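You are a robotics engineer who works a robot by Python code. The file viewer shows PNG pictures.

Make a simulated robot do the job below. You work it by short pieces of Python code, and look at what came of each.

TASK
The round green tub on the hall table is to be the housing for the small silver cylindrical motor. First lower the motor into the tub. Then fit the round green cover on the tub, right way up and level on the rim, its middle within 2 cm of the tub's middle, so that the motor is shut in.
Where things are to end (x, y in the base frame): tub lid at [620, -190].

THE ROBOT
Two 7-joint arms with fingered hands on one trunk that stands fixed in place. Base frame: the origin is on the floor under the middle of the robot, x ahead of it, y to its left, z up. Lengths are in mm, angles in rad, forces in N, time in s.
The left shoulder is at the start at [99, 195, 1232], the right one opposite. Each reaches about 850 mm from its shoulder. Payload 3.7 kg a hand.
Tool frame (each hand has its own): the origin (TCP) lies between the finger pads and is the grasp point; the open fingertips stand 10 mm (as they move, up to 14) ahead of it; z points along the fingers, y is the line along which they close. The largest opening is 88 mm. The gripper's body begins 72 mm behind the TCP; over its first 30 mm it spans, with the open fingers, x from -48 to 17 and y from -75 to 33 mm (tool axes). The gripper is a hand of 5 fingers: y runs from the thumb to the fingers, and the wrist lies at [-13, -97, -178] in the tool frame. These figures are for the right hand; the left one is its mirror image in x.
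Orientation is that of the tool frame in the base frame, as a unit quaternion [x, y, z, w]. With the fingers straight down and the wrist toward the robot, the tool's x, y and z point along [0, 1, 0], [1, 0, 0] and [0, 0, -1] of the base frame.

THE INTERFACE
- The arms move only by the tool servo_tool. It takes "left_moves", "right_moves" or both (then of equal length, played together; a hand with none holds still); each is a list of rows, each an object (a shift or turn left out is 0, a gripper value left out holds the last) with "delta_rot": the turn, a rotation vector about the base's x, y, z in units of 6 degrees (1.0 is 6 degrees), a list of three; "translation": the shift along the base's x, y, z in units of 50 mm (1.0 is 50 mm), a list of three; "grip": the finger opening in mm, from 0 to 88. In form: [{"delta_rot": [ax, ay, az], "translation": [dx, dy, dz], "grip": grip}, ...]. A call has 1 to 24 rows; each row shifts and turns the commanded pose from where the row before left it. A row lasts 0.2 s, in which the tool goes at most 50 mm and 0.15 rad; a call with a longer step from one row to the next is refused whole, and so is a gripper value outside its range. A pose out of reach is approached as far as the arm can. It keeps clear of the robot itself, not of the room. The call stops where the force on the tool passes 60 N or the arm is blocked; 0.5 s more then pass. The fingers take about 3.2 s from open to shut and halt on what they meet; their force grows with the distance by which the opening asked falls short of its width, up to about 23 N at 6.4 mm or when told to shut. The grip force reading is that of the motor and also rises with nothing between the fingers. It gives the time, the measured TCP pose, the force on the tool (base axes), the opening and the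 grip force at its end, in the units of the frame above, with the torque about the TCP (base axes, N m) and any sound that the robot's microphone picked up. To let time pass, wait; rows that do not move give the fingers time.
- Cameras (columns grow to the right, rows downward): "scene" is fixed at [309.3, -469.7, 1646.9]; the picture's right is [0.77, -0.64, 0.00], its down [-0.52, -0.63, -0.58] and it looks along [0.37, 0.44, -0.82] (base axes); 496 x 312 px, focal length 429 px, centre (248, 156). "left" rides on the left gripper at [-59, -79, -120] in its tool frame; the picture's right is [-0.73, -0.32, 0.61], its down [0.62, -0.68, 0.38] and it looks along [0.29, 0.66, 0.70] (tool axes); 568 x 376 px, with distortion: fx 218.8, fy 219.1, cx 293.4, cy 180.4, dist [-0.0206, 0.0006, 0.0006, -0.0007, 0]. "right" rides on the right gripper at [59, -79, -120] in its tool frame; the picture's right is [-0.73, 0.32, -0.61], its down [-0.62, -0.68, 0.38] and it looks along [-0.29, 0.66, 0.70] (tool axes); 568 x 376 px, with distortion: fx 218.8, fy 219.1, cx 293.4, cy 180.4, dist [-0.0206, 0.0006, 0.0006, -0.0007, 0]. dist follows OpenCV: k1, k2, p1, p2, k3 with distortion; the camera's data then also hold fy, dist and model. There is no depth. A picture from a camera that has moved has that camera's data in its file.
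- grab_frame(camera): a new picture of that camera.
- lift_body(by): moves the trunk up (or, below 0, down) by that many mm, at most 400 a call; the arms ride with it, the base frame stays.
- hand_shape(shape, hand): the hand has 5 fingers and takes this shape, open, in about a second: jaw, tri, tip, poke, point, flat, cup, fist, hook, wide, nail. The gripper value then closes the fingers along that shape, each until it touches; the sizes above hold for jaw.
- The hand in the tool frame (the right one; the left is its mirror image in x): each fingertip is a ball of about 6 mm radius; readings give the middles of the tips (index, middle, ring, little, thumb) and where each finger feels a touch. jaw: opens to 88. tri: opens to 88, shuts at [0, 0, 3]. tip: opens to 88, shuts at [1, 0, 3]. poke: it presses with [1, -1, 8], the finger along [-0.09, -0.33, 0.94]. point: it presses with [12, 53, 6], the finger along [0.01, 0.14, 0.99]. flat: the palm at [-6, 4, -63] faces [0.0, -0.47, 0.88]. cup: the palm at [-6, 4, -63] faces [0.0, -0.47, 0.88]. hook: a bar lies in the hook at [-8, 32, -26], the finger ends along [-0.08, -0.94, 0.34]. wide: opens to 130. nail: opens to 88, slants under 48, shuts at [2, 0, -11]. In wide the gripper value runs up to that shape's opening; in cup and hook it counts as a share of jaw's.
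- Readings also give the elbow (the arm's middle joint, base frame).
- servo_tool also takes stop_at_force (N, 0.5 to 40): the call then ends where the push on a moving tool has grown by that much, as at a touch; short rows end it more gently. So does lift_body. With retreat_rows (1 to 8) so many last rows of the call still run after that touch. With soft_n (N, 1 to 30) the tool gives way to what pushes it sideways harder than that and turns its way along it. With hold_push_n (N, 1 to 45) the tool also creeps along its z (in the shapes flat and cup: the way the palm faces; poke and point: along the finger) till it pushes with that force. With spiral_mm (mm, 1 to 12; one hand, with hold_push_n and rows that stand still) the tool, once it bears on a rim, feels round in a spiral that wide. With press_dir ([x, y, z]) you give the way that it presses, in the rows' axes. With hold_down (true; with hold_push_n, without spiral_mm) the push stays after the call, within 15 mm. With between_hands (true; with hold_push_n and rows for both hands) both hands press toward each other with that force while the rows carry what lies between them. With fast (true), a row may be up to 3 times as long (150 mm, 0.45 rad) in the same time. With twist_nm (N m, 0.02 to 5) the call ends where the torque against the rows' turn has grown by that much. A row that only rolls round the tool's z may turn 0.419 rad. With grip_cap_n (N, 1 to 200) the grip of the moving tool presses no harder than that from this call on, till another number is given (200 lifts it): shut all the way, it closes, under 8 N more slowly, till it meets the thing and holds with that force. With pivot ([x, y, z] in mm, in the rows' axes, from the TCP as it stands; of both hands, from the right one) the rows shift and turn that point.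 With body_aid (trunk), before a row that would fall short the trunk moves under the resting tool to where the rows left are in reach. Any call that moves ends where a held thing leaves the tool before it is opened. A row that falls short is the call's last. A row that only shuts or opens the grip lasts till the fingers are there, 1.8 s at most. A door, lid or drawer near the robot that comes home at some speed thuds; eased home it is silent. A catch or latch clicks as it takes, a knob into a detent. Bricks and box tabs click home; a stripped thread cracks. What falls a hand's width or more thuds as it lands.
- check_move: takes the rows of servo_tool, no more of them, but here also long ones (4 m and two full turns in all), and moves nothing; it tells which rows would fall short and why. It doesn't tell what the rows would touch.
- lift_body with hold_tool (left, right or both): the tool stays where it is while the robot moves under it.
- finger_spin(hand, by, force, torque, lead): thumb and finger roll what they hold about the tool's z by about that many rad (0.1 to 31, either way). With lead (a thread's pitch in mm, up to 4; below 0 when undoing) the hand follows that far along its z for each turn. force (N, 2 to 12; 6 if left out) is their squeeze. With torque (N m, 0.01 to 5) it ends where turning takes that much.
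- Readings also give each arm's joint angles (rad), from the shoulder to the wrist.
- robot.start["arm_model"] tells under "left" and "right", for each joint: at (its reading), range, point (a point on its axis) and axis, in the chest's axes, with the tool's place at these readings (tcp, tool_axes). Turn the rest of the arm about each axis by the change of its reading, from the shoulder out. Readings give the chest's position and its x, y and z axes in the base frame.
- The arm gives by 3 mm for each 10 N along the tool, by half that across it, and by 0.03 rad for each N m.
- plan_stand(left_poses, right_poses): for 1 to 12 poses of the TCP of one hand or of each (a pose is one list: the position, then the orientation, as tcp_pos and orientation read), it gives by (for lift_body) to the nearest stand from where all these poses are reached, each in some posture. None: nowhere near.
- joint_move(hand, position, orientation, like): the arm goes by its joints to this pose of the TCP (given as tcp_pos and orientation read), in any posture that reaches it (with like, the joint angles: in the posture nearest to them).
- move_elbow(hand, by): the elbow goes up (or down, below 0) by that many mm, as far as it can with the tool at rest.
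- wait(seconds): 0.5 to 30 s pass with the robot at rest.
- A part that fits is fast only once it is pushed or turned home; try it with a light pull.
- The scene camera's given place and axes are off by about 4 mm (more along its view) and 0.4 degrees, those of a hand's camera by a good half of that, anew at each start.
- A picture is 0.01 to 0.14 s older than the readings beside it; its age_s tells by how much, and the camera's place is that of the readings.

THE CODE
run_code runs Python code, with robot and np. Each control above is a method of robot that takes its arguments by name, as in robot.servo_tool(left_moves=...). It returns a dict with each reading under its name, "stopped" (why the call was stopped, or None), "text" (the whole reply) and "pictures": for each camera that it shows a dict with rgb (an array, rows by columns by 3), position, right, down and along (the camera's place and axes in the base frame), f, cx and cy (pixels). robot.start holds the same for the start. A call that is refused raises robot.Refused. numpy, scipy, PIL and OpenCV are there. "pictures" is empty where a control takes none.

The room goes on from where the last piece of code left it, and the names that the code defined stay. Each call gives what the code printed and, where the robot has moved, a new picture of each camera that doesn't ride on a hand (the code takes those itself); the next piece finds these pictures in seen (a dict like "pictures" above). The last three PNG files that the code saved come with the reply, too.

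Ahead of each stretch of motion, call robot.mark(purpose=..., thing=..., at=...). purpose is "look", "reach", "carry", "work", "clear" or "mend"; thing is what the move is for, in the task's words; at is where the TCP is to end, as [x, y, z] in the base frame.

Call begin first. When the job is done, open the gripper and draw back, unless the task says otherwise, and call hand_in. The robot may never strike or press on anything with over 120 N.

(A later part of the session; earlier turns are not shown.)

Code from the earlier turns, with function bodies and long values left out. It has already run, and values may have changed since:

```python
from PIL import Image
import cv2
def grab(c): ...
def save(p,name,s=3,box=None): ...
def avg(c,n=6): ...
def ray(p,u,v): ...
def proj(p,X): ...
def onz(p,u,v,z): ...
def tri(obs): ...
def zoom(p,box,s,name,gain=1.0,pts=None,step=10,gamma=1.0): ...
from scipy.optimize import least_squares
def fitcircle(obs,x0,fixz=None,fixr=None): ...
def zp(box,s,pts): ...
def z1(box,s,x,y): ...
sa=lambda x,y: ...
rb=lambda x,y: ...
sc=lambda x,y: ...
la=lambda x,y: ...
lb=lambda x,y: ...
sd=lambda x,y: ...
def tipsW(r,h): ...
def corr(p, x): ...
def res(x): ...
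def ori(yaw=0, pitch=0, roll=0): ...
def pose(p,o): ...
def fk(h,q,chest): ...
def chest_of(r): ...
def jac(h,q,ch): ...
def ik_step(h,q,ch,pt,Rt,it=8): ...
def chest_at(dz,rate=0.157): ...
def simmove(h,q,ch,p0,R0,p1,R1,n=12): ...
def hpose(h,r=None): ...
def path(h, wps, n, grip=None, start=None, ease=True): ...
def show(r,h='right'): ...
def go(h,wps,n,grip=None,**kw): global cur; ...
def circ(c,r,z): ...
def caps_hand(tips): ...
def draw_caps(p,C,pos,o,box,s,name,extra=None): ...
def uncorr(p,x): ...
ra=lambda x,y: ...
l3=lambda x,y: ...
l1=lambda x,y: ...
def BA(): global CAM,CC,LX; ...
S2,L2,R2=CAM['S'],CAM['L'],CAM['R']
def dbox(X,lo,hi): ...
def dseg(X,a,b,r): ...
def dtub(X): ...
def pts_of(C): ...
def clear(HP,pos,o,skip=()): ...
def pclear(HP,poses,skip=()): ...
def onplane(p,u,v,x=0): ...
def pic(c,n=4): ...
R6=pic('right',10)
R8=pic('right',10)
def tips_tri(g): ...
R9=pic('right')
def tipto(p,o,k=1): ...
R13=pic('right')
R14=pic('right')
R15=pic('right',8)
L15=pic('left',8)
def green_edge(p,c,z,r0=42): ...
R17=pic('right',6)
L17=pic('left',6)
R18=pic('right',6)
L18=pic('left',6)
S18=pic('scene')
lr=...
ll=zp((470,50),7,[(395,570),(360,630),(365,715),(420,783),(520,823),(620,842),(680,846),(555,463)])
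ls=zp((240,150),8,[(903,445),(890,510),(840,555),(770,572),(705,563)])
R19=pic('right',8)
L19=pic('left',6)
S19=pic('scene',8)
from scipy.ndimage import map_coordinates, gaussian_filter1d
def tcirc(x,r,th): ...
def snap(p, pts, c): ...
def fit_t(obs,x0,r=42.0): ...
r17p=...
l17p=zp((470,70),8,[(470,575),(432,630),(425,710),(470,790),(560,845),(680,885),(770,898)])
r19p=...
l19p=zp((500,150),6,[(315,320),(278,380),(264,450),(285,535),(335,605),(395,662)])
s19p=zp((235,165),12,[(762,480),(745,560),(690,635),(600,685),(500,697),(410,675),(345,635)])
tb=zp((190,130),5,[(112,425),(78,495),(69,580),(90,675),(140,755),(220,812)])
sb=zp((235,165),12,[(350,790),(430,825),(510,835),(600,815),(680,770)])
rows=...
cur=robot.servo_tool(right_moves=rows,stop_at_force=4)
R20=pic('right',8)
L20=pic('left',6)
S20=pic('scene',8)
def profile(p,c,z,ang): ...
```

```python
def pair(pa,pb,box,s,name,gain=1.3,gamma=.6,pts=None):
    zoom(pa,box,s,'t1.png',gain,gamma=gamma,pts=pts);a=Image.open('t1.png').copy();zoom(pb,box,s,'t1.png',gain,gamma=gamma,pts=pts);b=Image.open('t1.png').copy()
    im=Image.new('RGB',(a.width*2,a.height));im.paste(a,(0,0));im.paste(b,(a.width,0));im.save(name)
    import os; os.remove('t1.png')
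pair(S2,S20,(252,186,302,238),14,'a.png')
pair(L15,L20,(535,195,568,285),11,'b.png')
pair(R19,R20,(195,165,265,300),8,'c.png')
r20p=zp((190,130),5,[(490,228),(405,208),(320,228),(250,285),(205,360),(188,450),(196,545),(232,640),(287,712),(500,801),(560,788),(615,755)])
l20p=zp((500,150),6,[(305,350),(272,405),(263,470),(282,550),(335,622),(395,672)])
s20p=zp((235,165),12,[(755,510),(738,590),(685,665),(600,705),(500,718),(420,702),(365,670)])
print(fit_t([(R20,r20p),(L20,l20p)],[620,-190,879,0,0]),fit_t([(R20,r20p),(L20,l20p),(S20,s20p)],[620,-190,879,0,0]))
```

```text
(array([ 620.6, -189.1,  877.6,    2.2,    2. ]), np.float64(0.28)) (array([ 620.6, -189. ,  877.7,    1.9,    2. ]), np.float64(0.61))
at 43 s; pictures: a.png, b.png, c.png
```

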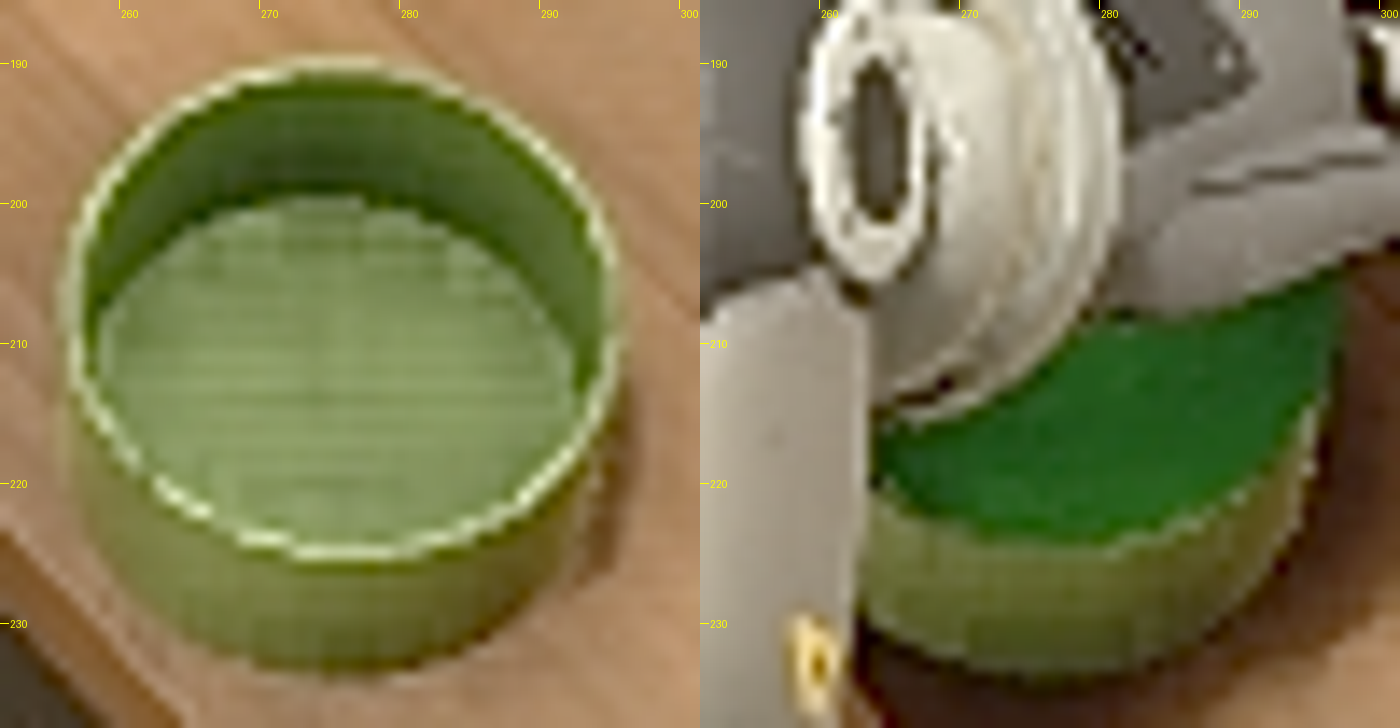

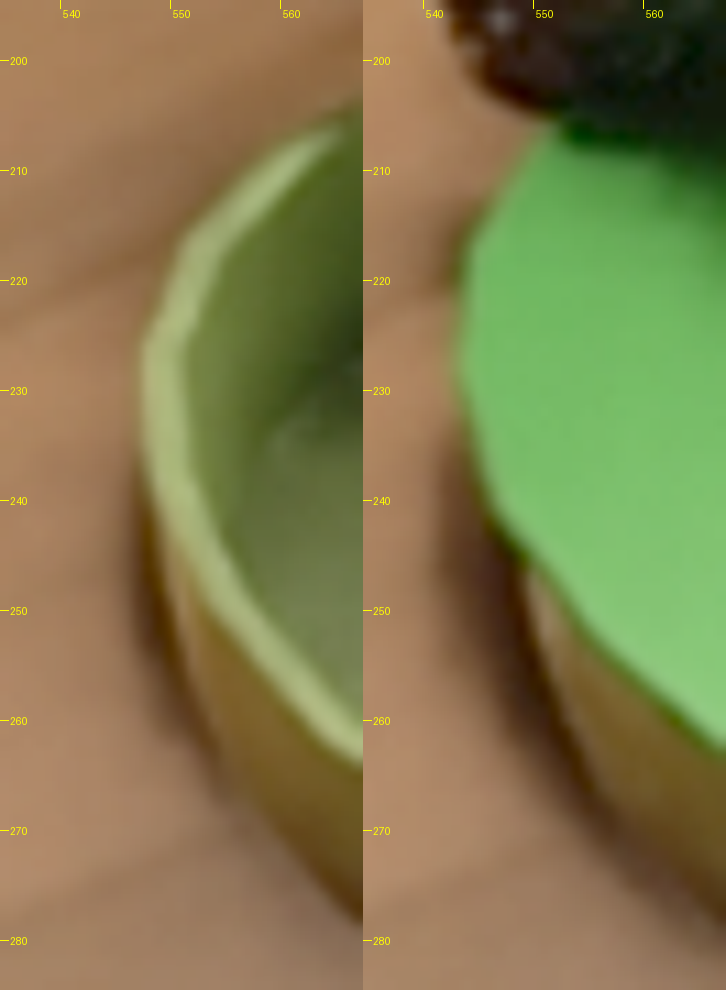

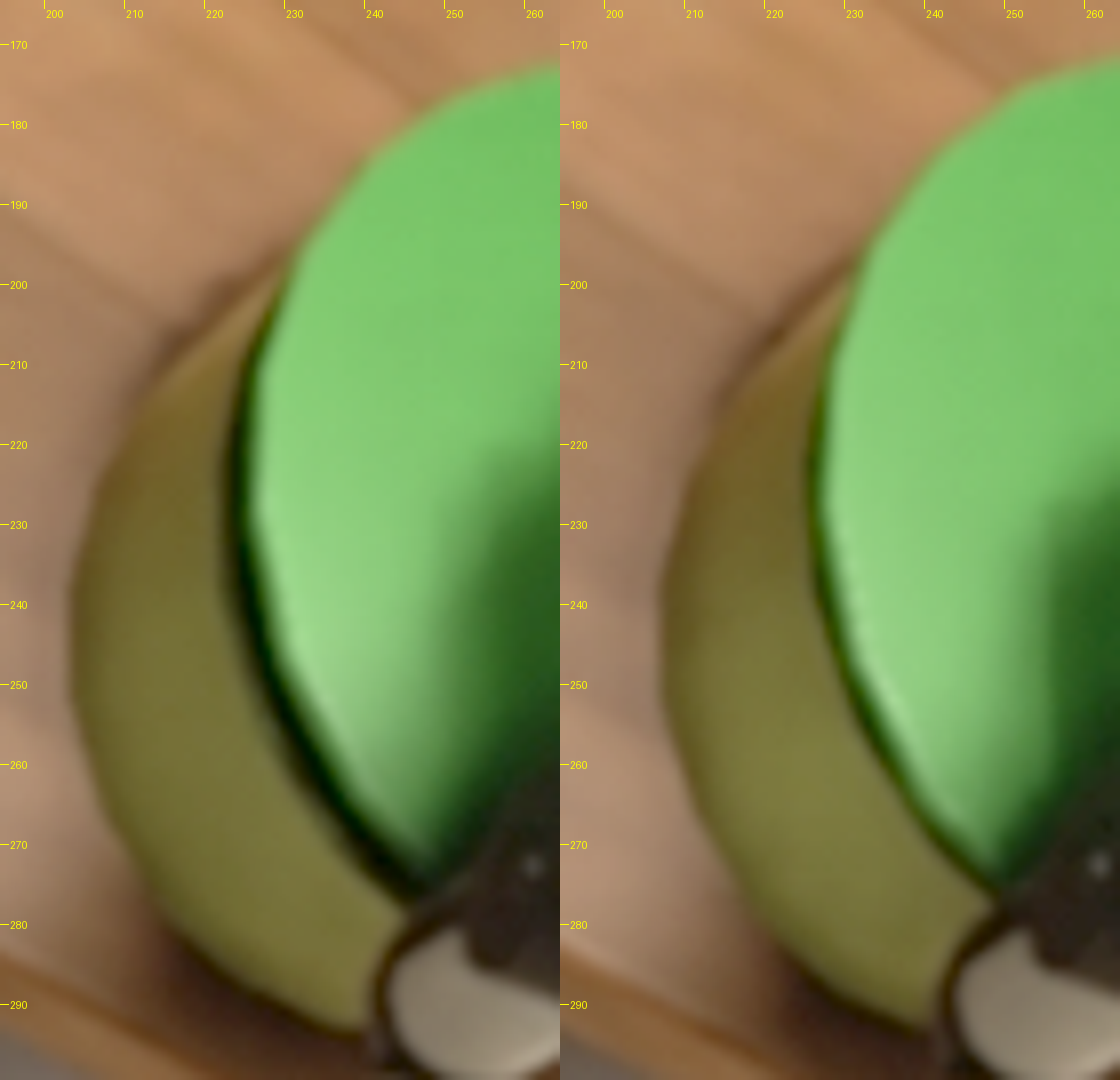

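```python
robot.mark(purpose='work',thing='round green cover',at=[618,-187.5,875])
rows=[{'translation':[-1.8/50,-0.9/50,0]}]+[{'translation':[0,0,-1.1/50]} for _ in range(8)]
cur=robot.servo_tool(right_moves=rows,stop_at_force=5); show(cur)
R21=pic('right',8);L21=pic('left',6);S21=pic('scene',8); r21=cur
pair(S20,S21,(252,186,302,238),14,'a.png')
pair(L20,L21,(535,195,568,285),11,'b.png')
zoom(R21,(190,130,400,340),5,'c.png',1.4,gamma=.6,pts=list(proj(R21,circ([619.3,-189.1],42,873))))
```

```text
time: 45.5
right_tcp_pos: [617.4, -188.0, 878.4]
right_orientation: [0.707, 0.707, 0.029, -0.014]
right_wrist_force: [-0.7, -0.1, 2.8]
right_wrist_torque: [0.04, -0.01, -0.01]
right_finger_gap: 79.6
right_gripper_force: 12.1
right_shape: wide
right_fingertips: [[5.1, 44.1, 4.0], [-9.1, 45.2, 3.6], [-22.8, 40.9, 0.0], [-36.5, 40.7, -13.4], [0.5, -47.3, 1.7]]
right_touch: [[4.8, 40.3, -0.6], [-9.1, 41.4, 1.9], [-21.3, 36.7, 0.2], -, [-0.1, -41.9, 1.4]]
right_joint angles: [0.822, 0.735, -0.728, 1.878, 0.515, -1.278, 0.799]
right_elbow: [284.4, -405.6, 1001.2]
right joints allow a turn about the tool's z of: [1.047, -3.491]
trunk travel left (down, up): [-224.0, 191.0]
chest position: [99.6, 0.6, 1209.0]
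chest axes: [[0.9727, 0.0, -0.2321], [0.0, 1.0, -0.0001], [0.2321, 0.0001, 0.9727]]
stops so far: 1
stopped in row 8 (right hand): the force on the tool changed by as much as was asked; the commanded pose now lies on the row's line, as far along as the tool got
at 46 s; pictures: scene, a.png, b.png, c.png
```

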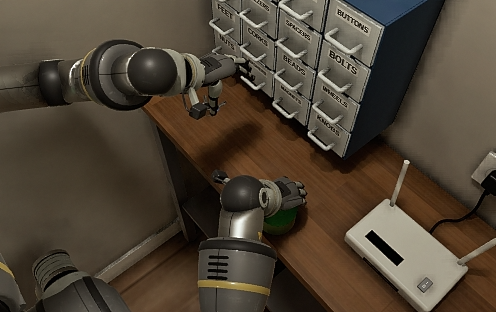

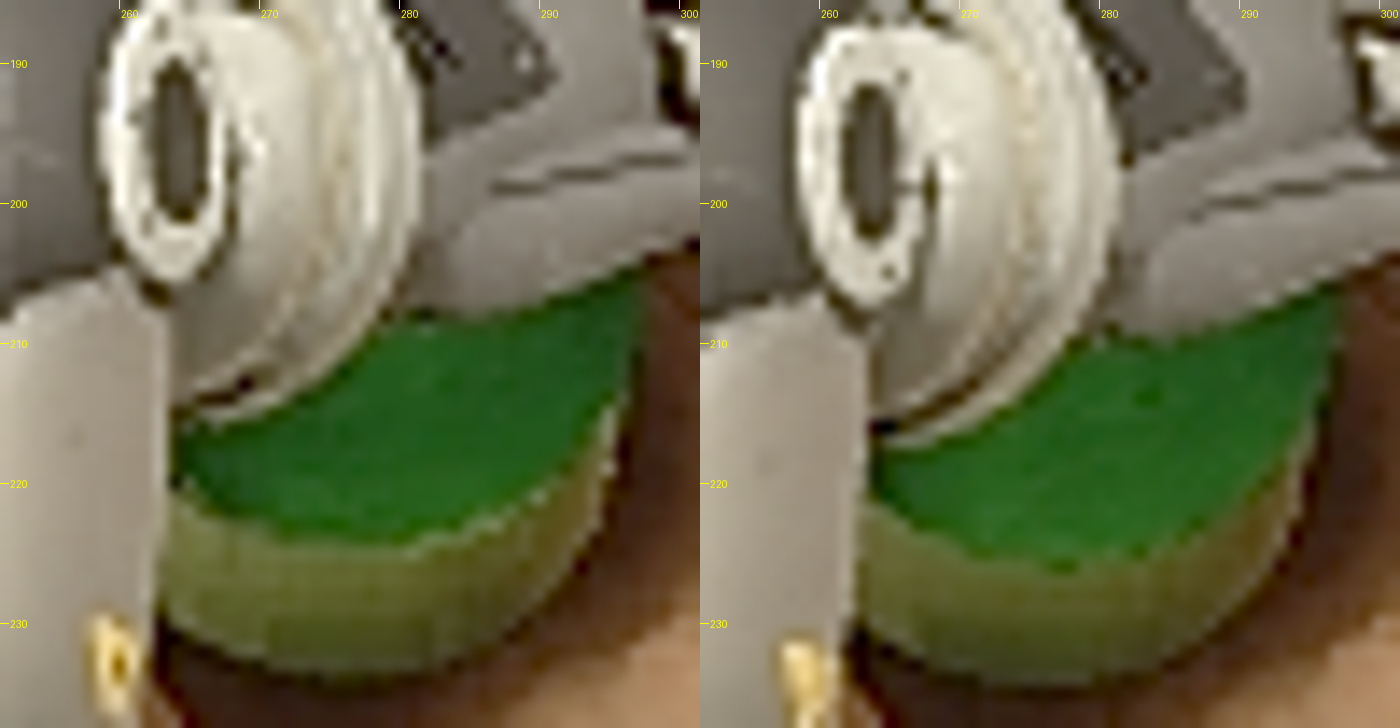

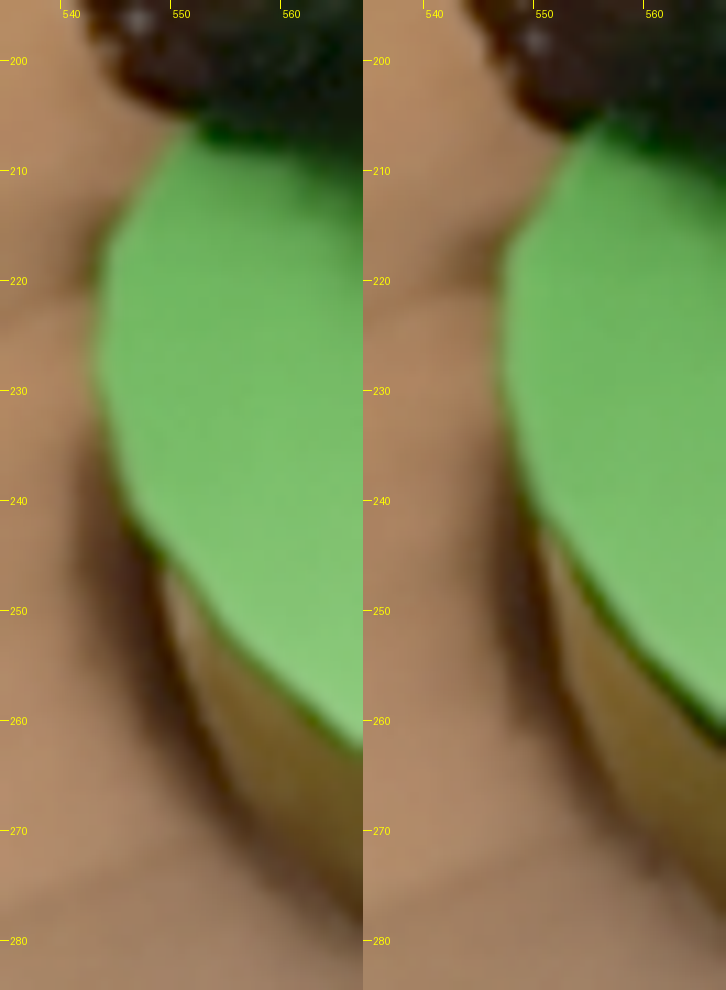

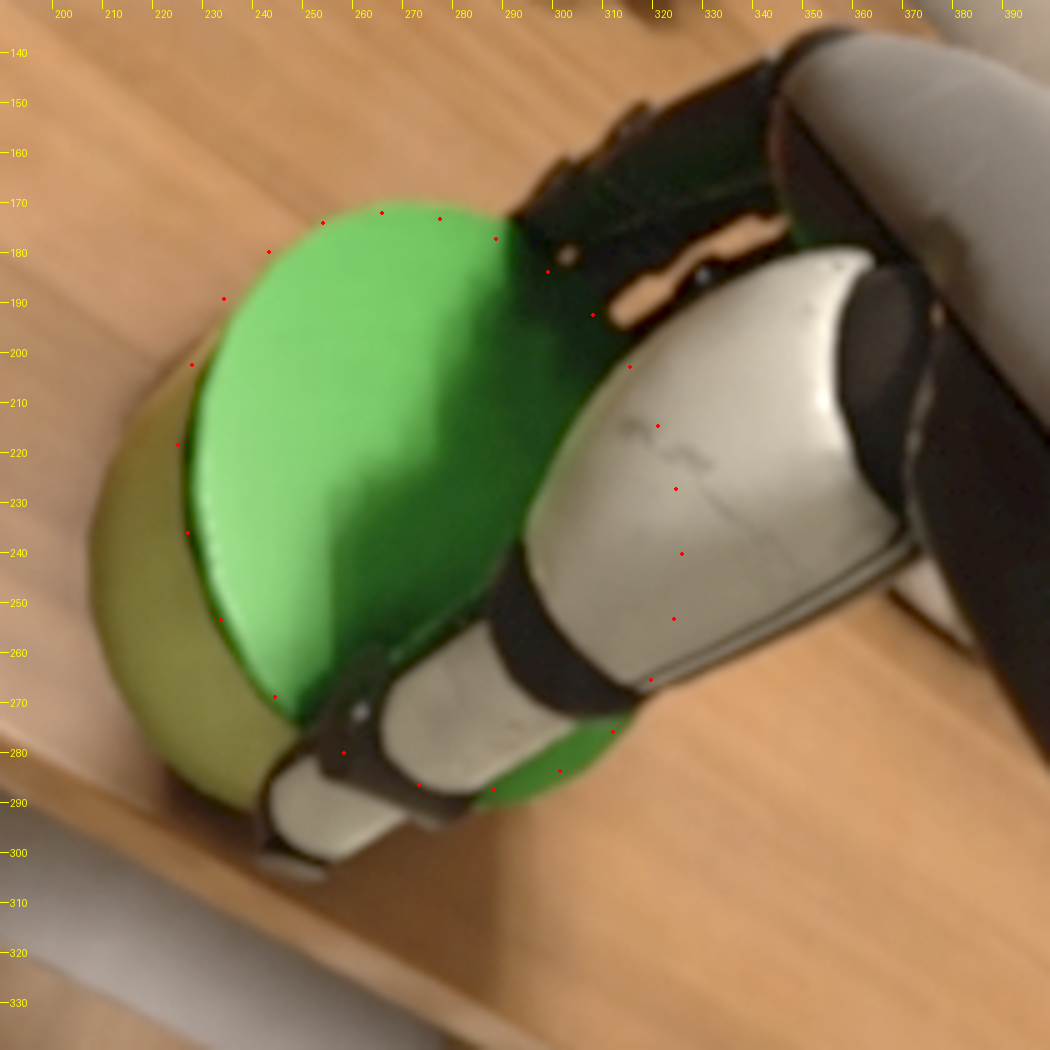

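```python
r21p=zp((190,130),5,[(495,217),(410,201),(325,222),(255,280),(210,360),(193,450),(200,545),(235,640),(290,714),(500,807),(555,795),(610,758)])
l21p=zp((535,195),11,[(575-363,150),(520-363,225),(499-363,300),(507-363,420),(545-363,525),(610-363,630),(700-363,710)])
s21p=zp((252,186),14,[(1340-700,310),(1322-700,405),(1260-700,495),(1170-700,550),(1060-700,572),(960-700,552),(880-700,505)])
f=fit_t([(R21,r21p),(L21,l21p),(S21,s21p)],[618,-190,877,0,0]);print(fit_t([(R21,r21p),(L21,l21p)],[618,-190,877,0,0]),f)
tb=zp((190,130),5,[(130,412),(98,480),(88,565),(106,665),(155,750),(235,805)])
sb=zp((252,186),14,[(880-700,640),(960-700,675),(1050-700,685),(1150-700,665),(1240-700,610)])
sb0=zp((252,186),14,[(180,633),(260,668),(350,677),(450,657),(540,604)])
print('tub base',fitcircle([(R21,tb)],[620,-190,831,41],fixz=831.5,fixr=41)[0],fitcircle([(S21,sb)],[620,-190,831,41],fixz=831.5,fixr=41)[0],fitcircle([(S21,sb0)],[620,-190,831,41],fixz=831.5,fixr=41)[0])
zoom(R21,(205,160,285,300),8,'c.png',1.6,gamma=.5,pts=list(proj(R21,circ([617.5,-190],41,870.2))))
zoom(R14,(95,50,295,240),6,'a.png',1.1,gamma=.7)
```

```text
(array([ 618.6, -190.6,  876.1,    4.6,    2.7]), np.float64(0.44)) (array([ 618.4, -190.4,  877. ,    4. ,    1.8]), np.float64(0.66))
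tub base [ 617.5 -189.9  831.    41. ] [ 618.4 -189.2  831.    41. ] [ 619.2 -188.5  831.    41. ]
at 46 s; pictures: c.png, a.png
```

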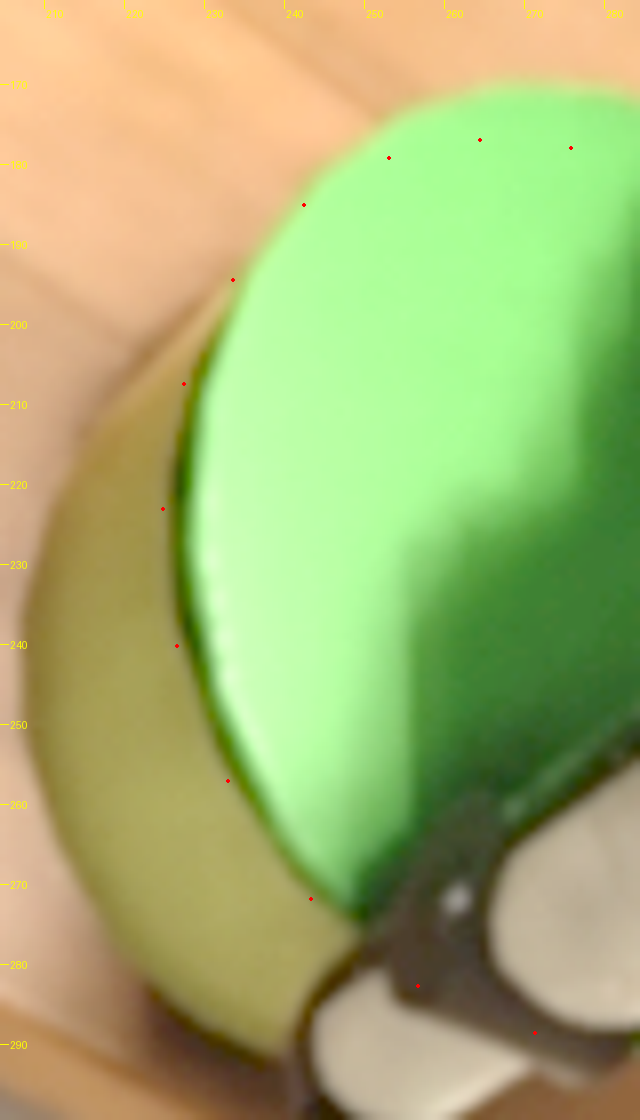

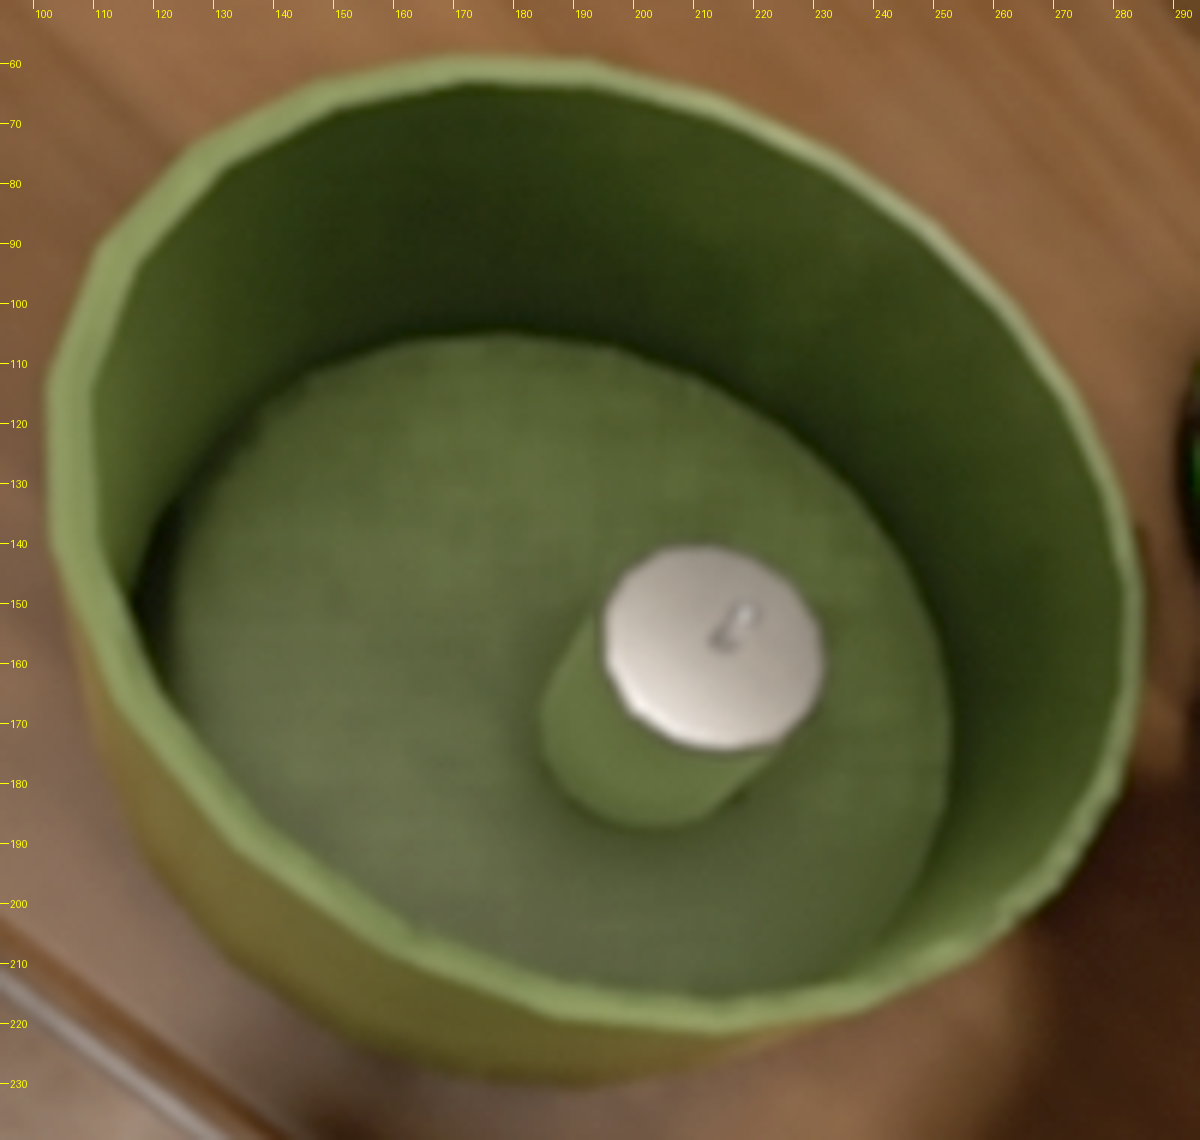

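```python
cur=robot.servo_tool(right_moves=[{'translation':[0,0,2/50]},{'translation':[-1/50,-.4/50,0]},{'translation':[-1/50,-.4/50,0]}]); print(cur['right_tcp_pos'],cur['right_wrist_force'],cur['right_wrist_torque'])
rows=[{'translation':[0,0,-1.1/50],'delta_rot':[-.5/6,1/6,0]} for _ in range(3)]+[{'translation':[0,0,-1.1/50]} for _ in range(6)]
cur=robot.servo_tool(right_moves=rows,stop_at_force=7); show(cur)
R22=pic('right',8);L22=pic('left',6);S22=pic('scene',8); r22=cur
pair(S21,S22,(252,186,302,238),14,'a.png')
pair(L21,L22,(535,195,568,285),11,'b.png')
zoom(R22,(190,130,400,340),5,'c.png',1.4,gamma=.6,pts=list(proj(R22,circ([617.5,-190],42,873))))
```

```text
[614.9, -187.6, 878.5] [0.0, 0.5, 0.7] [0.02, -0.01, 0.02]
time: 48.6
right_tcp_pos: [616.0, -188.8, 875.7]
right_orientation: [0.707, 0.706, 0.003, -0.021]
right_wrist_force: [0.8, 0.9, 1.8]
right_wrist_torque: [0.03, -0.02, -0.01]
right_finger_gap: 78.0
right_gripper_force: 11.8
right_shape: wide
right_fingertips: [[4.8, 44.2, 4.2], [-9.0, 44.0, 2.5], [-22.8, 40.9, 0.0], [-36.5, 40.7, -13.4], [-0.2, -47.8, 1.4]]
right_touch: [[5.2, 39.5, -4.3], [-9.0, 40.9, 2.2], [-21.3, 37.8, -0.9], -, [-0.3, -41.9, 0.5]]
right_joint angles: [0.848, 0.719, -0.742, 1.861, 0.532, -1.335, 0.782]
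right_elbow: [289.4, -396.6, 1002.8]
right joints allow a turn about the tool's z of: [1.047, -3.491]
trunk travel left (down, up): [-224.0, 191.0]
chest position: [99.8, 0.6, 1209.0]
chest axes: [[0.9727, 0.0, -0.2322], [0.0, 1.0, -0.0001], [0.2322, 0.0001, 0.9727]]
stops so far: 1
stopped in row 8 (right hand): the force on the tool changed by as much as was asked; the commanded pose now lies on the row's line, as far along as the tool got
at 49 s; pictures: scene, a.png, b.png, c.png
```

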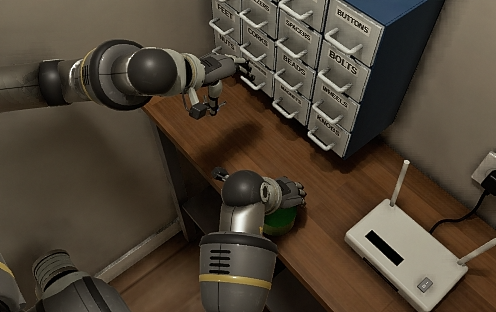

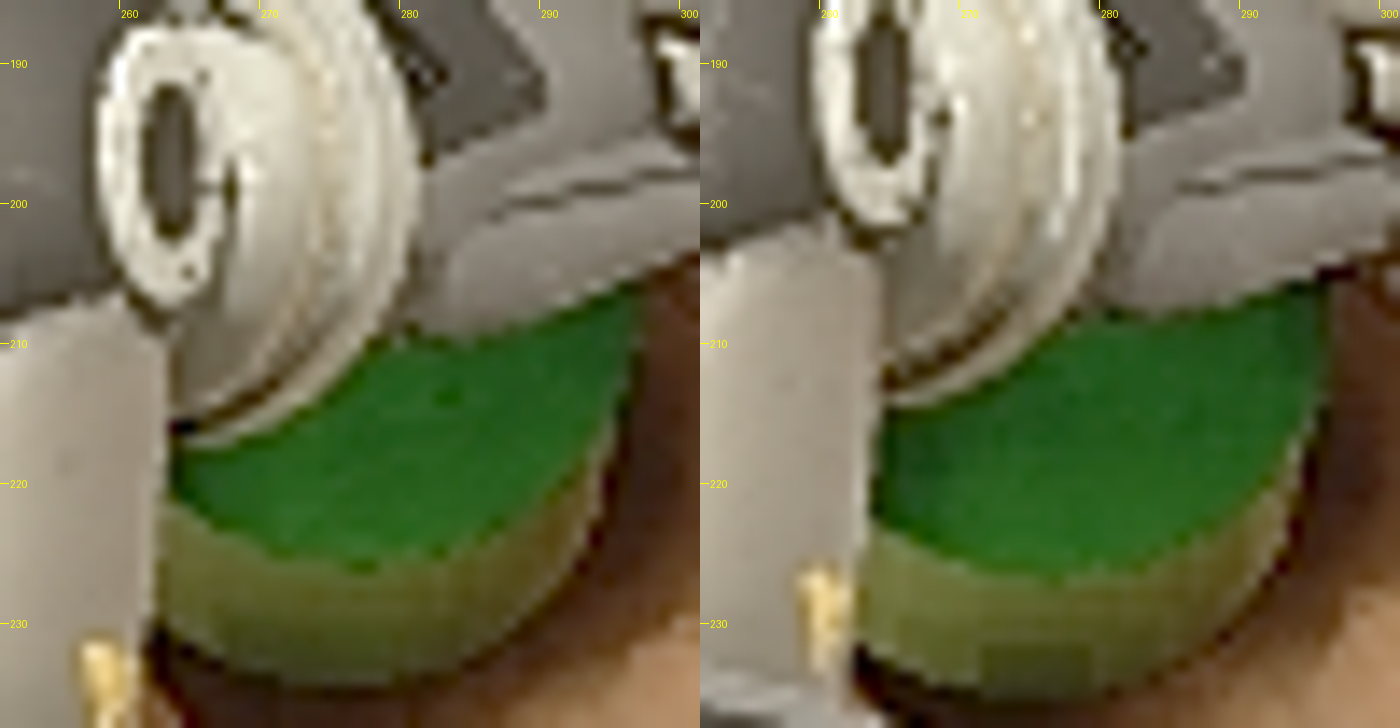

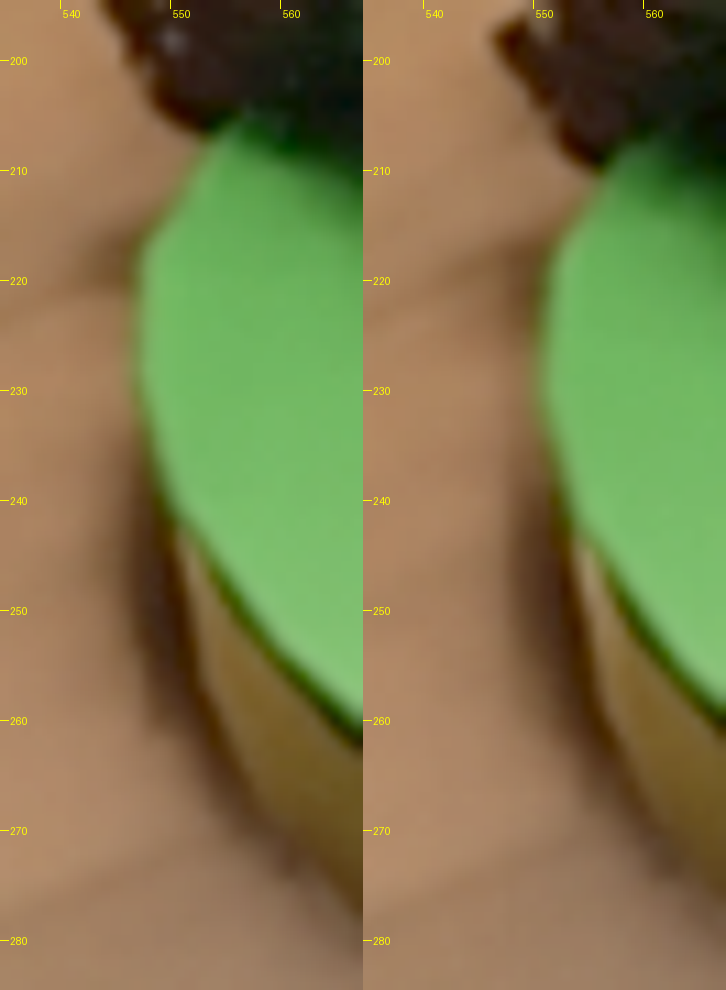

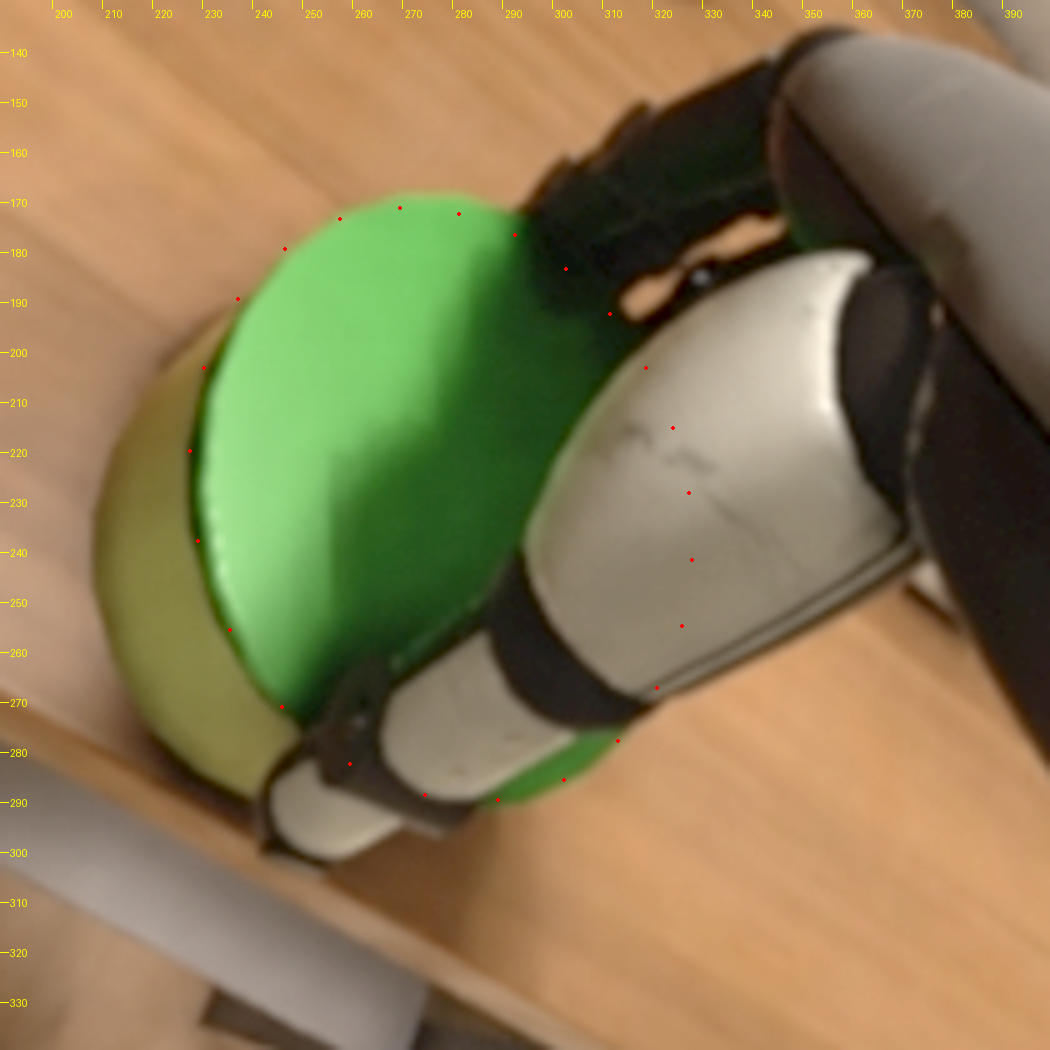

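```python
rows=[{'grip':94}]+[{'translation':[0,0,z/50],'delta_rot':[-.6/6,-.5/6,0]} for z in (5,7,6)]
cur=robot.servo_tool(right_moves=rows); show(cur)
R23=pic('right',8);L23=pic('left',6);S23=pic('scene',8); r23=cur
pair(S22,S23,(252,186,302,238),14,'a.png')
pair(L22,L23,(535,195,568,285),11,'b.png')
zoom(R23,(190,130,400,340),5,'c.png',1.4,gamma=.6,pts=list(proj(R23,circ([616,-190.5],42,873))))
```

```text
time: 50.6
right_tcp_pos: [615.2, -188.7, 892.6]
right_orientation: [0.708, 0.706, 0.001, -0.004]
right_wrist_force: [-0.4, 0.2, -0.6]
right_wrist_torque: [0.0, 0.01, 0.01]
right_finger_gap: 96.6
right_gripper_force: 0.1
right_shape: wide
right_fingertips: [[5.1, 52.1, 0.3], [-9.8, 52.8, 0.9], [-23.3, 52.9, -0.8], [-36.0, 50.8, -17.8], [0.2, -53.2, -1.0]]
right_joint angles: [0.869, 0.723, -0.742, 1.897, 0.515, -1.381, 0.787]
right_elbow: [295.0, -401.1, 1005.7]
right joints allow a turn about the tool's z of: [2.094, -3.491]
trunk travel left (down, up): [-224.0, 191.0]
chest position: [99.7, 0.5, 1209.1]
chest axes: [[0.9727, 0.0, -0.232], [0.0, 1.0, 0.0], [0.232, 0.0, 0.9727]]
stops so far: 1
at 51 s; pictures: scene, a.png, b.png, c.png
```

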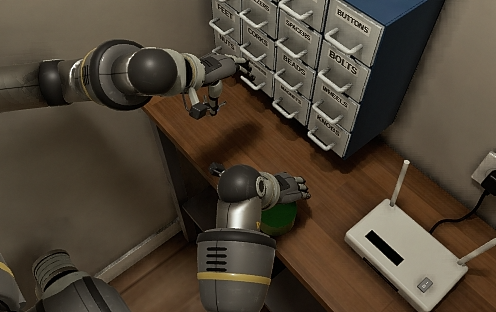

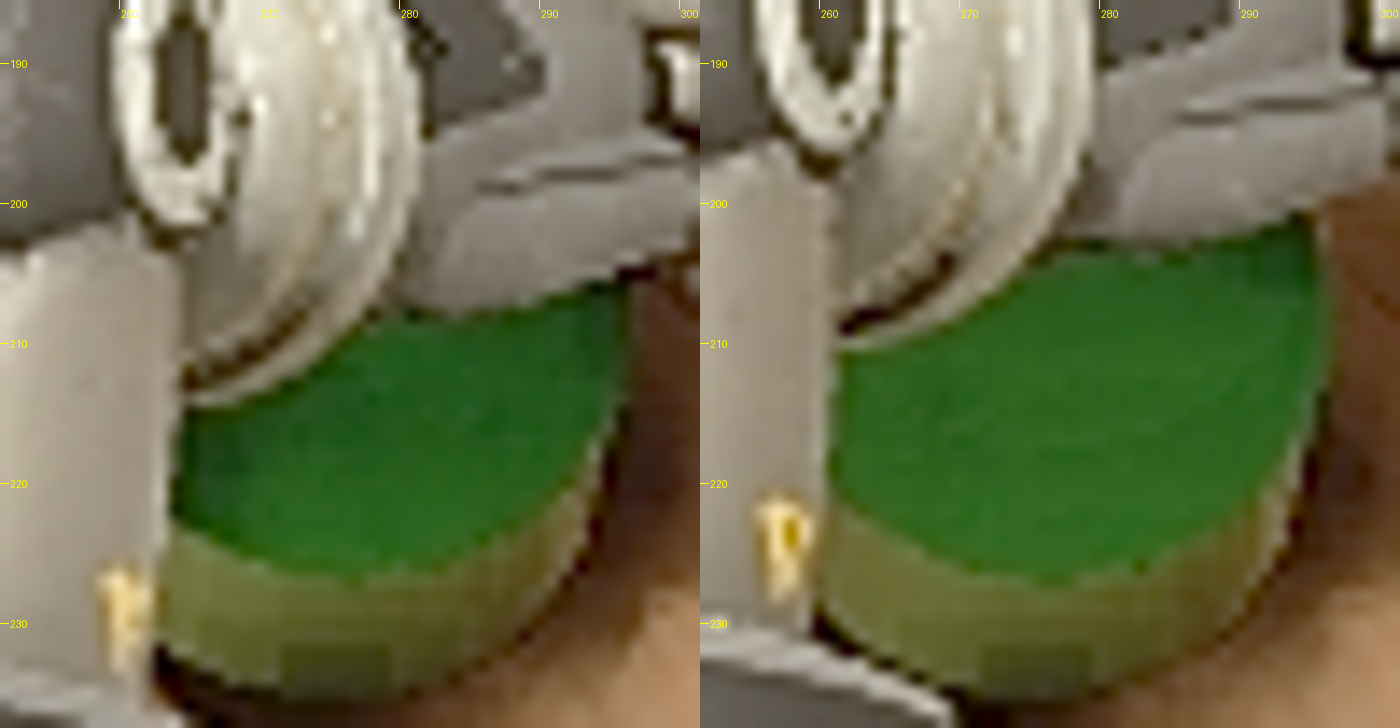

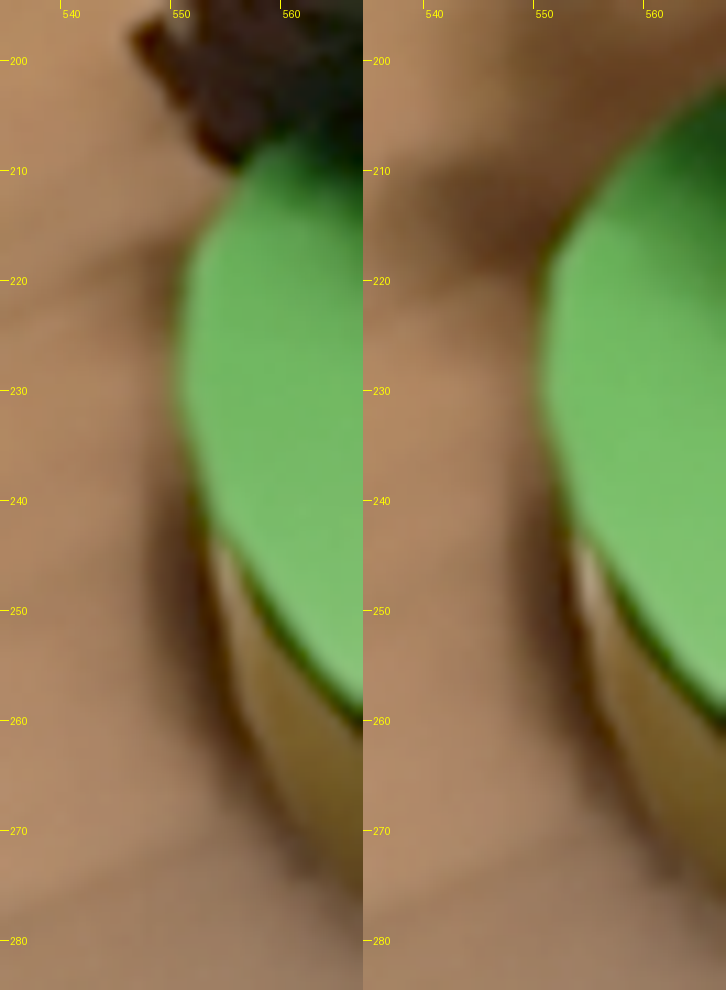

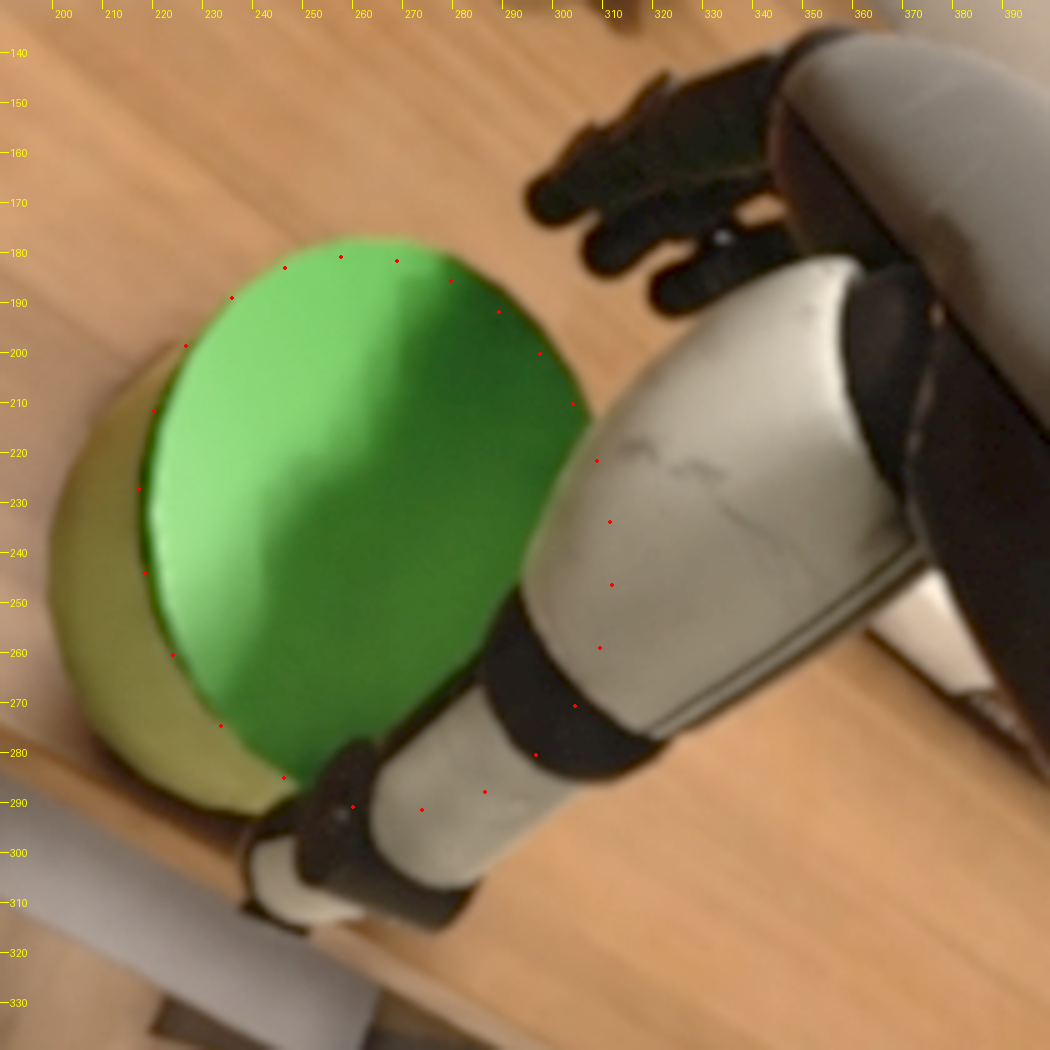

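```python
r23p=zp((190,130),5,[(585,405),(535,320),(460,260),(375,235),(280,258),(205,328),(162,420),(148,510),(160,610),(200,700),(280,778)])
l23p=zp((535,195),11,[(700-363,95),(620-363,165),(555-363,255),(540-363,360),(556-363,470),(610-363,580),(700-363,690)])
s23p=zp((252,186),14,[(1320-700,240),(1333-700,320),(1310-700,420),(1245-700,510),(1150-700,568),(1050-700,585),(950-700,565),(850-700,495)])
print(fit_t([(R23,r23p),(L23,l23p)],[617,-190,877,0,0]),fit_t([(R23,r23p),(L23,l23p),(S23,s23p)],[617,-190,877,0,0]),fit_t([(R23,r23p)],[617,-190,877,0,0]))
tb=zp((190,130),5,[(92,412),(58,490),(47,575),(65,670),(120,755),(200,808)])
sb=zp((252,186),14,[(840-700,635),(930-700,685),(1040-700,702),(1150-700,680),(1240-700,615)])
print('tub base',fitcircle([(R23,tb)],[620,-190,831,41],fixz=831.5,fixr=41)[0],fitcircle([(S23,sb)],[620,-190,831,41],fixz=831.5,fixr=41)[0])
lr15=zp((170,130),4,[(350,221),(430,240),(500,300),(530,350),(270,242),(205,300),(172,375),(166,440),(185,530),(230,605),(290,653)])
ll15=zp((440,40),5,[(630,427),(520,467),(450,525),(428,580),(450,635),(520,685),(620,716)])
print('reference, flat on table',fit_t([(R15,lr15),(L15,ll15)],[717,-252,838,0,0]),fit_t([(R15,lr15)],[717,-252,838,0,0]))
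print('motor top/shaft in tub',tri([(R14,)+z1((95,50),6,714,648),(R9,)+z1((170,130),4,338,411)]),tri([(R14,)+z1((95,50),6,748,604),(R9,)+z1((170,130),4,365,411)]))
```

```text
(array([ 616.3, -190.9,  874.3,    4.6,    6.9]), np.float64(0.42)) (array([ 615.6, -190.4,  876.6,    2.8,    5.2]), np.float64(0.6)) (array([ 616.5, -190.7,  874.2,    4.2,    6.4]), np.float64(0.33))
tub base [ 615.5 -189.6  831.    41. ] [ 615.5 -190.4  831.    41. ]
reference, flat on table (array([ 7.186e+02, -2.529e+02,  8.352e+02,  1.900e+00, -5.000e-01]), np.float64(0.5)) (array([ 7.177e+02, -2.526e+02,  8.381e+02,  7.000e-01, -4.000e-01]), np.float64(0.09))
motor top/shaft in tub (array([ 617.9, -196.1,  857.8]), [0.2, 0.2]) (array([ 617.9, -195.9,  866. ]), [0.9, 0.9])
at 51 s; pictures: none, as the robot has not moved
```

```python
robot.mark(purpose='work',thing='round green cover',at=[617,-175,883])
go('right',[([617.5,-175,894],ori(0,0,0))],10,30)
cur=robot.servo_tool(right_moves=[{'translation':[0,0,-z/50]} for z in (3,2,1.5,1.5,1.5,1.5,1.5,1.5)],stop_at_force=4); show(cur)
print(tipsW(cur,'right').round(1))
R24=pic('right',8);L24=pic('left',6);S24=pic('scene',8); r24=cur
pair(L23,L24,(535,195,568,285),11,'b.png')
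zoom(R24,(190,130,400,340),5,'c.png',1.4,gamma=.6,pts=list(proj(R24,circ([616,-190.5],42,873))))
```

```text
time: 54.3
right_tcp_pos: [617.9, -174.3, 894.8]
right_orientation: [0.708, 0.706, -0.003, 0.002]
right_wrist_force: [0.7, 0.3, 0.8]
right_wrist_torque: [-0.02, -0.01, -0.03]
right_finger_gap: 29.7
right_gripper_force: 0.1
right_shape: wide
right_fingertips: [[5.4, 20.8, 2.8], [-9.3, 20.8, 2.9], [-22.8, 20.7, -0.1], [-35.4, 23.7, -10.4], [0.0, -20.5, 2.2]]
right_joint angles: [0.887, 0.686, -0.761, 1.895, 0.485, -1.414, 0.798]
right_elbow: [300.2, -386.7, 1002.6]
right joints allow a turn about the tool's z of: [0.873, -3.665]
trunk travel left (down, up): [-224.0, 191.0]
chest position: [99.8, 0.5, 1209.1]
chest axes: [[0.9727, 0.0, -0.2321], [0.0, 1.0, 0.0], [0.2321, 0.0, 0.9727]]
stops so far: 1
time: 55.8
right_tcp_pos: [618.4, -175.1, 888.5]
right_orientation: [0.708, 0.706, -0.003, 0.002]
right_wrist_force: [-0.1, 0.3, 1.6]
right_wrist_torque: [0.03, -0.02, 0.02]
right_finger_gap: 28.7
right_gripper_force: 0.0
right_shape: wide
right_fingertips: [[5.9, 20.7, 4.2], [-9.3, 20.8, 2.9], [-22.8, 20.7, -0.1], [-35.4, 23.7, -10.4], [0.1, -22.2, 2.3]]
right_touch: [[9.2, 21.7, 9.8], -, -, -, -]
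right_joint angles: [0.88, 0.684, -0.763, 1.887, 0.476, -1.401, 0.798]
right_elbow: [296.8, -388.1, 1000.3]
right joints allow a turn about the tool's z of: [2.094, -3.665]
trunk travel left (down, up): [-224.0, 191.0]
chest position: [99.6, 0.5, 1209.1]
chest axes: [[0.9727, 0.0, -0.232], [0.0, 1.0, 0.0], [0.232, 0.0, 0.9727]]
stops so far: 1
stopped in row 5 (right hand): the force on the tool changed by as much as was asked; the commanded pose now lies on the row's line, as far along as the tool got
[[ 639.1 -169.3  884.2]
 [ 639.2 -184.5  885.6]
 [ 639.  -198.   888.7]
 [ 642.  -210.5  899.1]
 [ 596.2 -175.   886.2]]
at 56 s; pictures: scene, b.png, c.png
```

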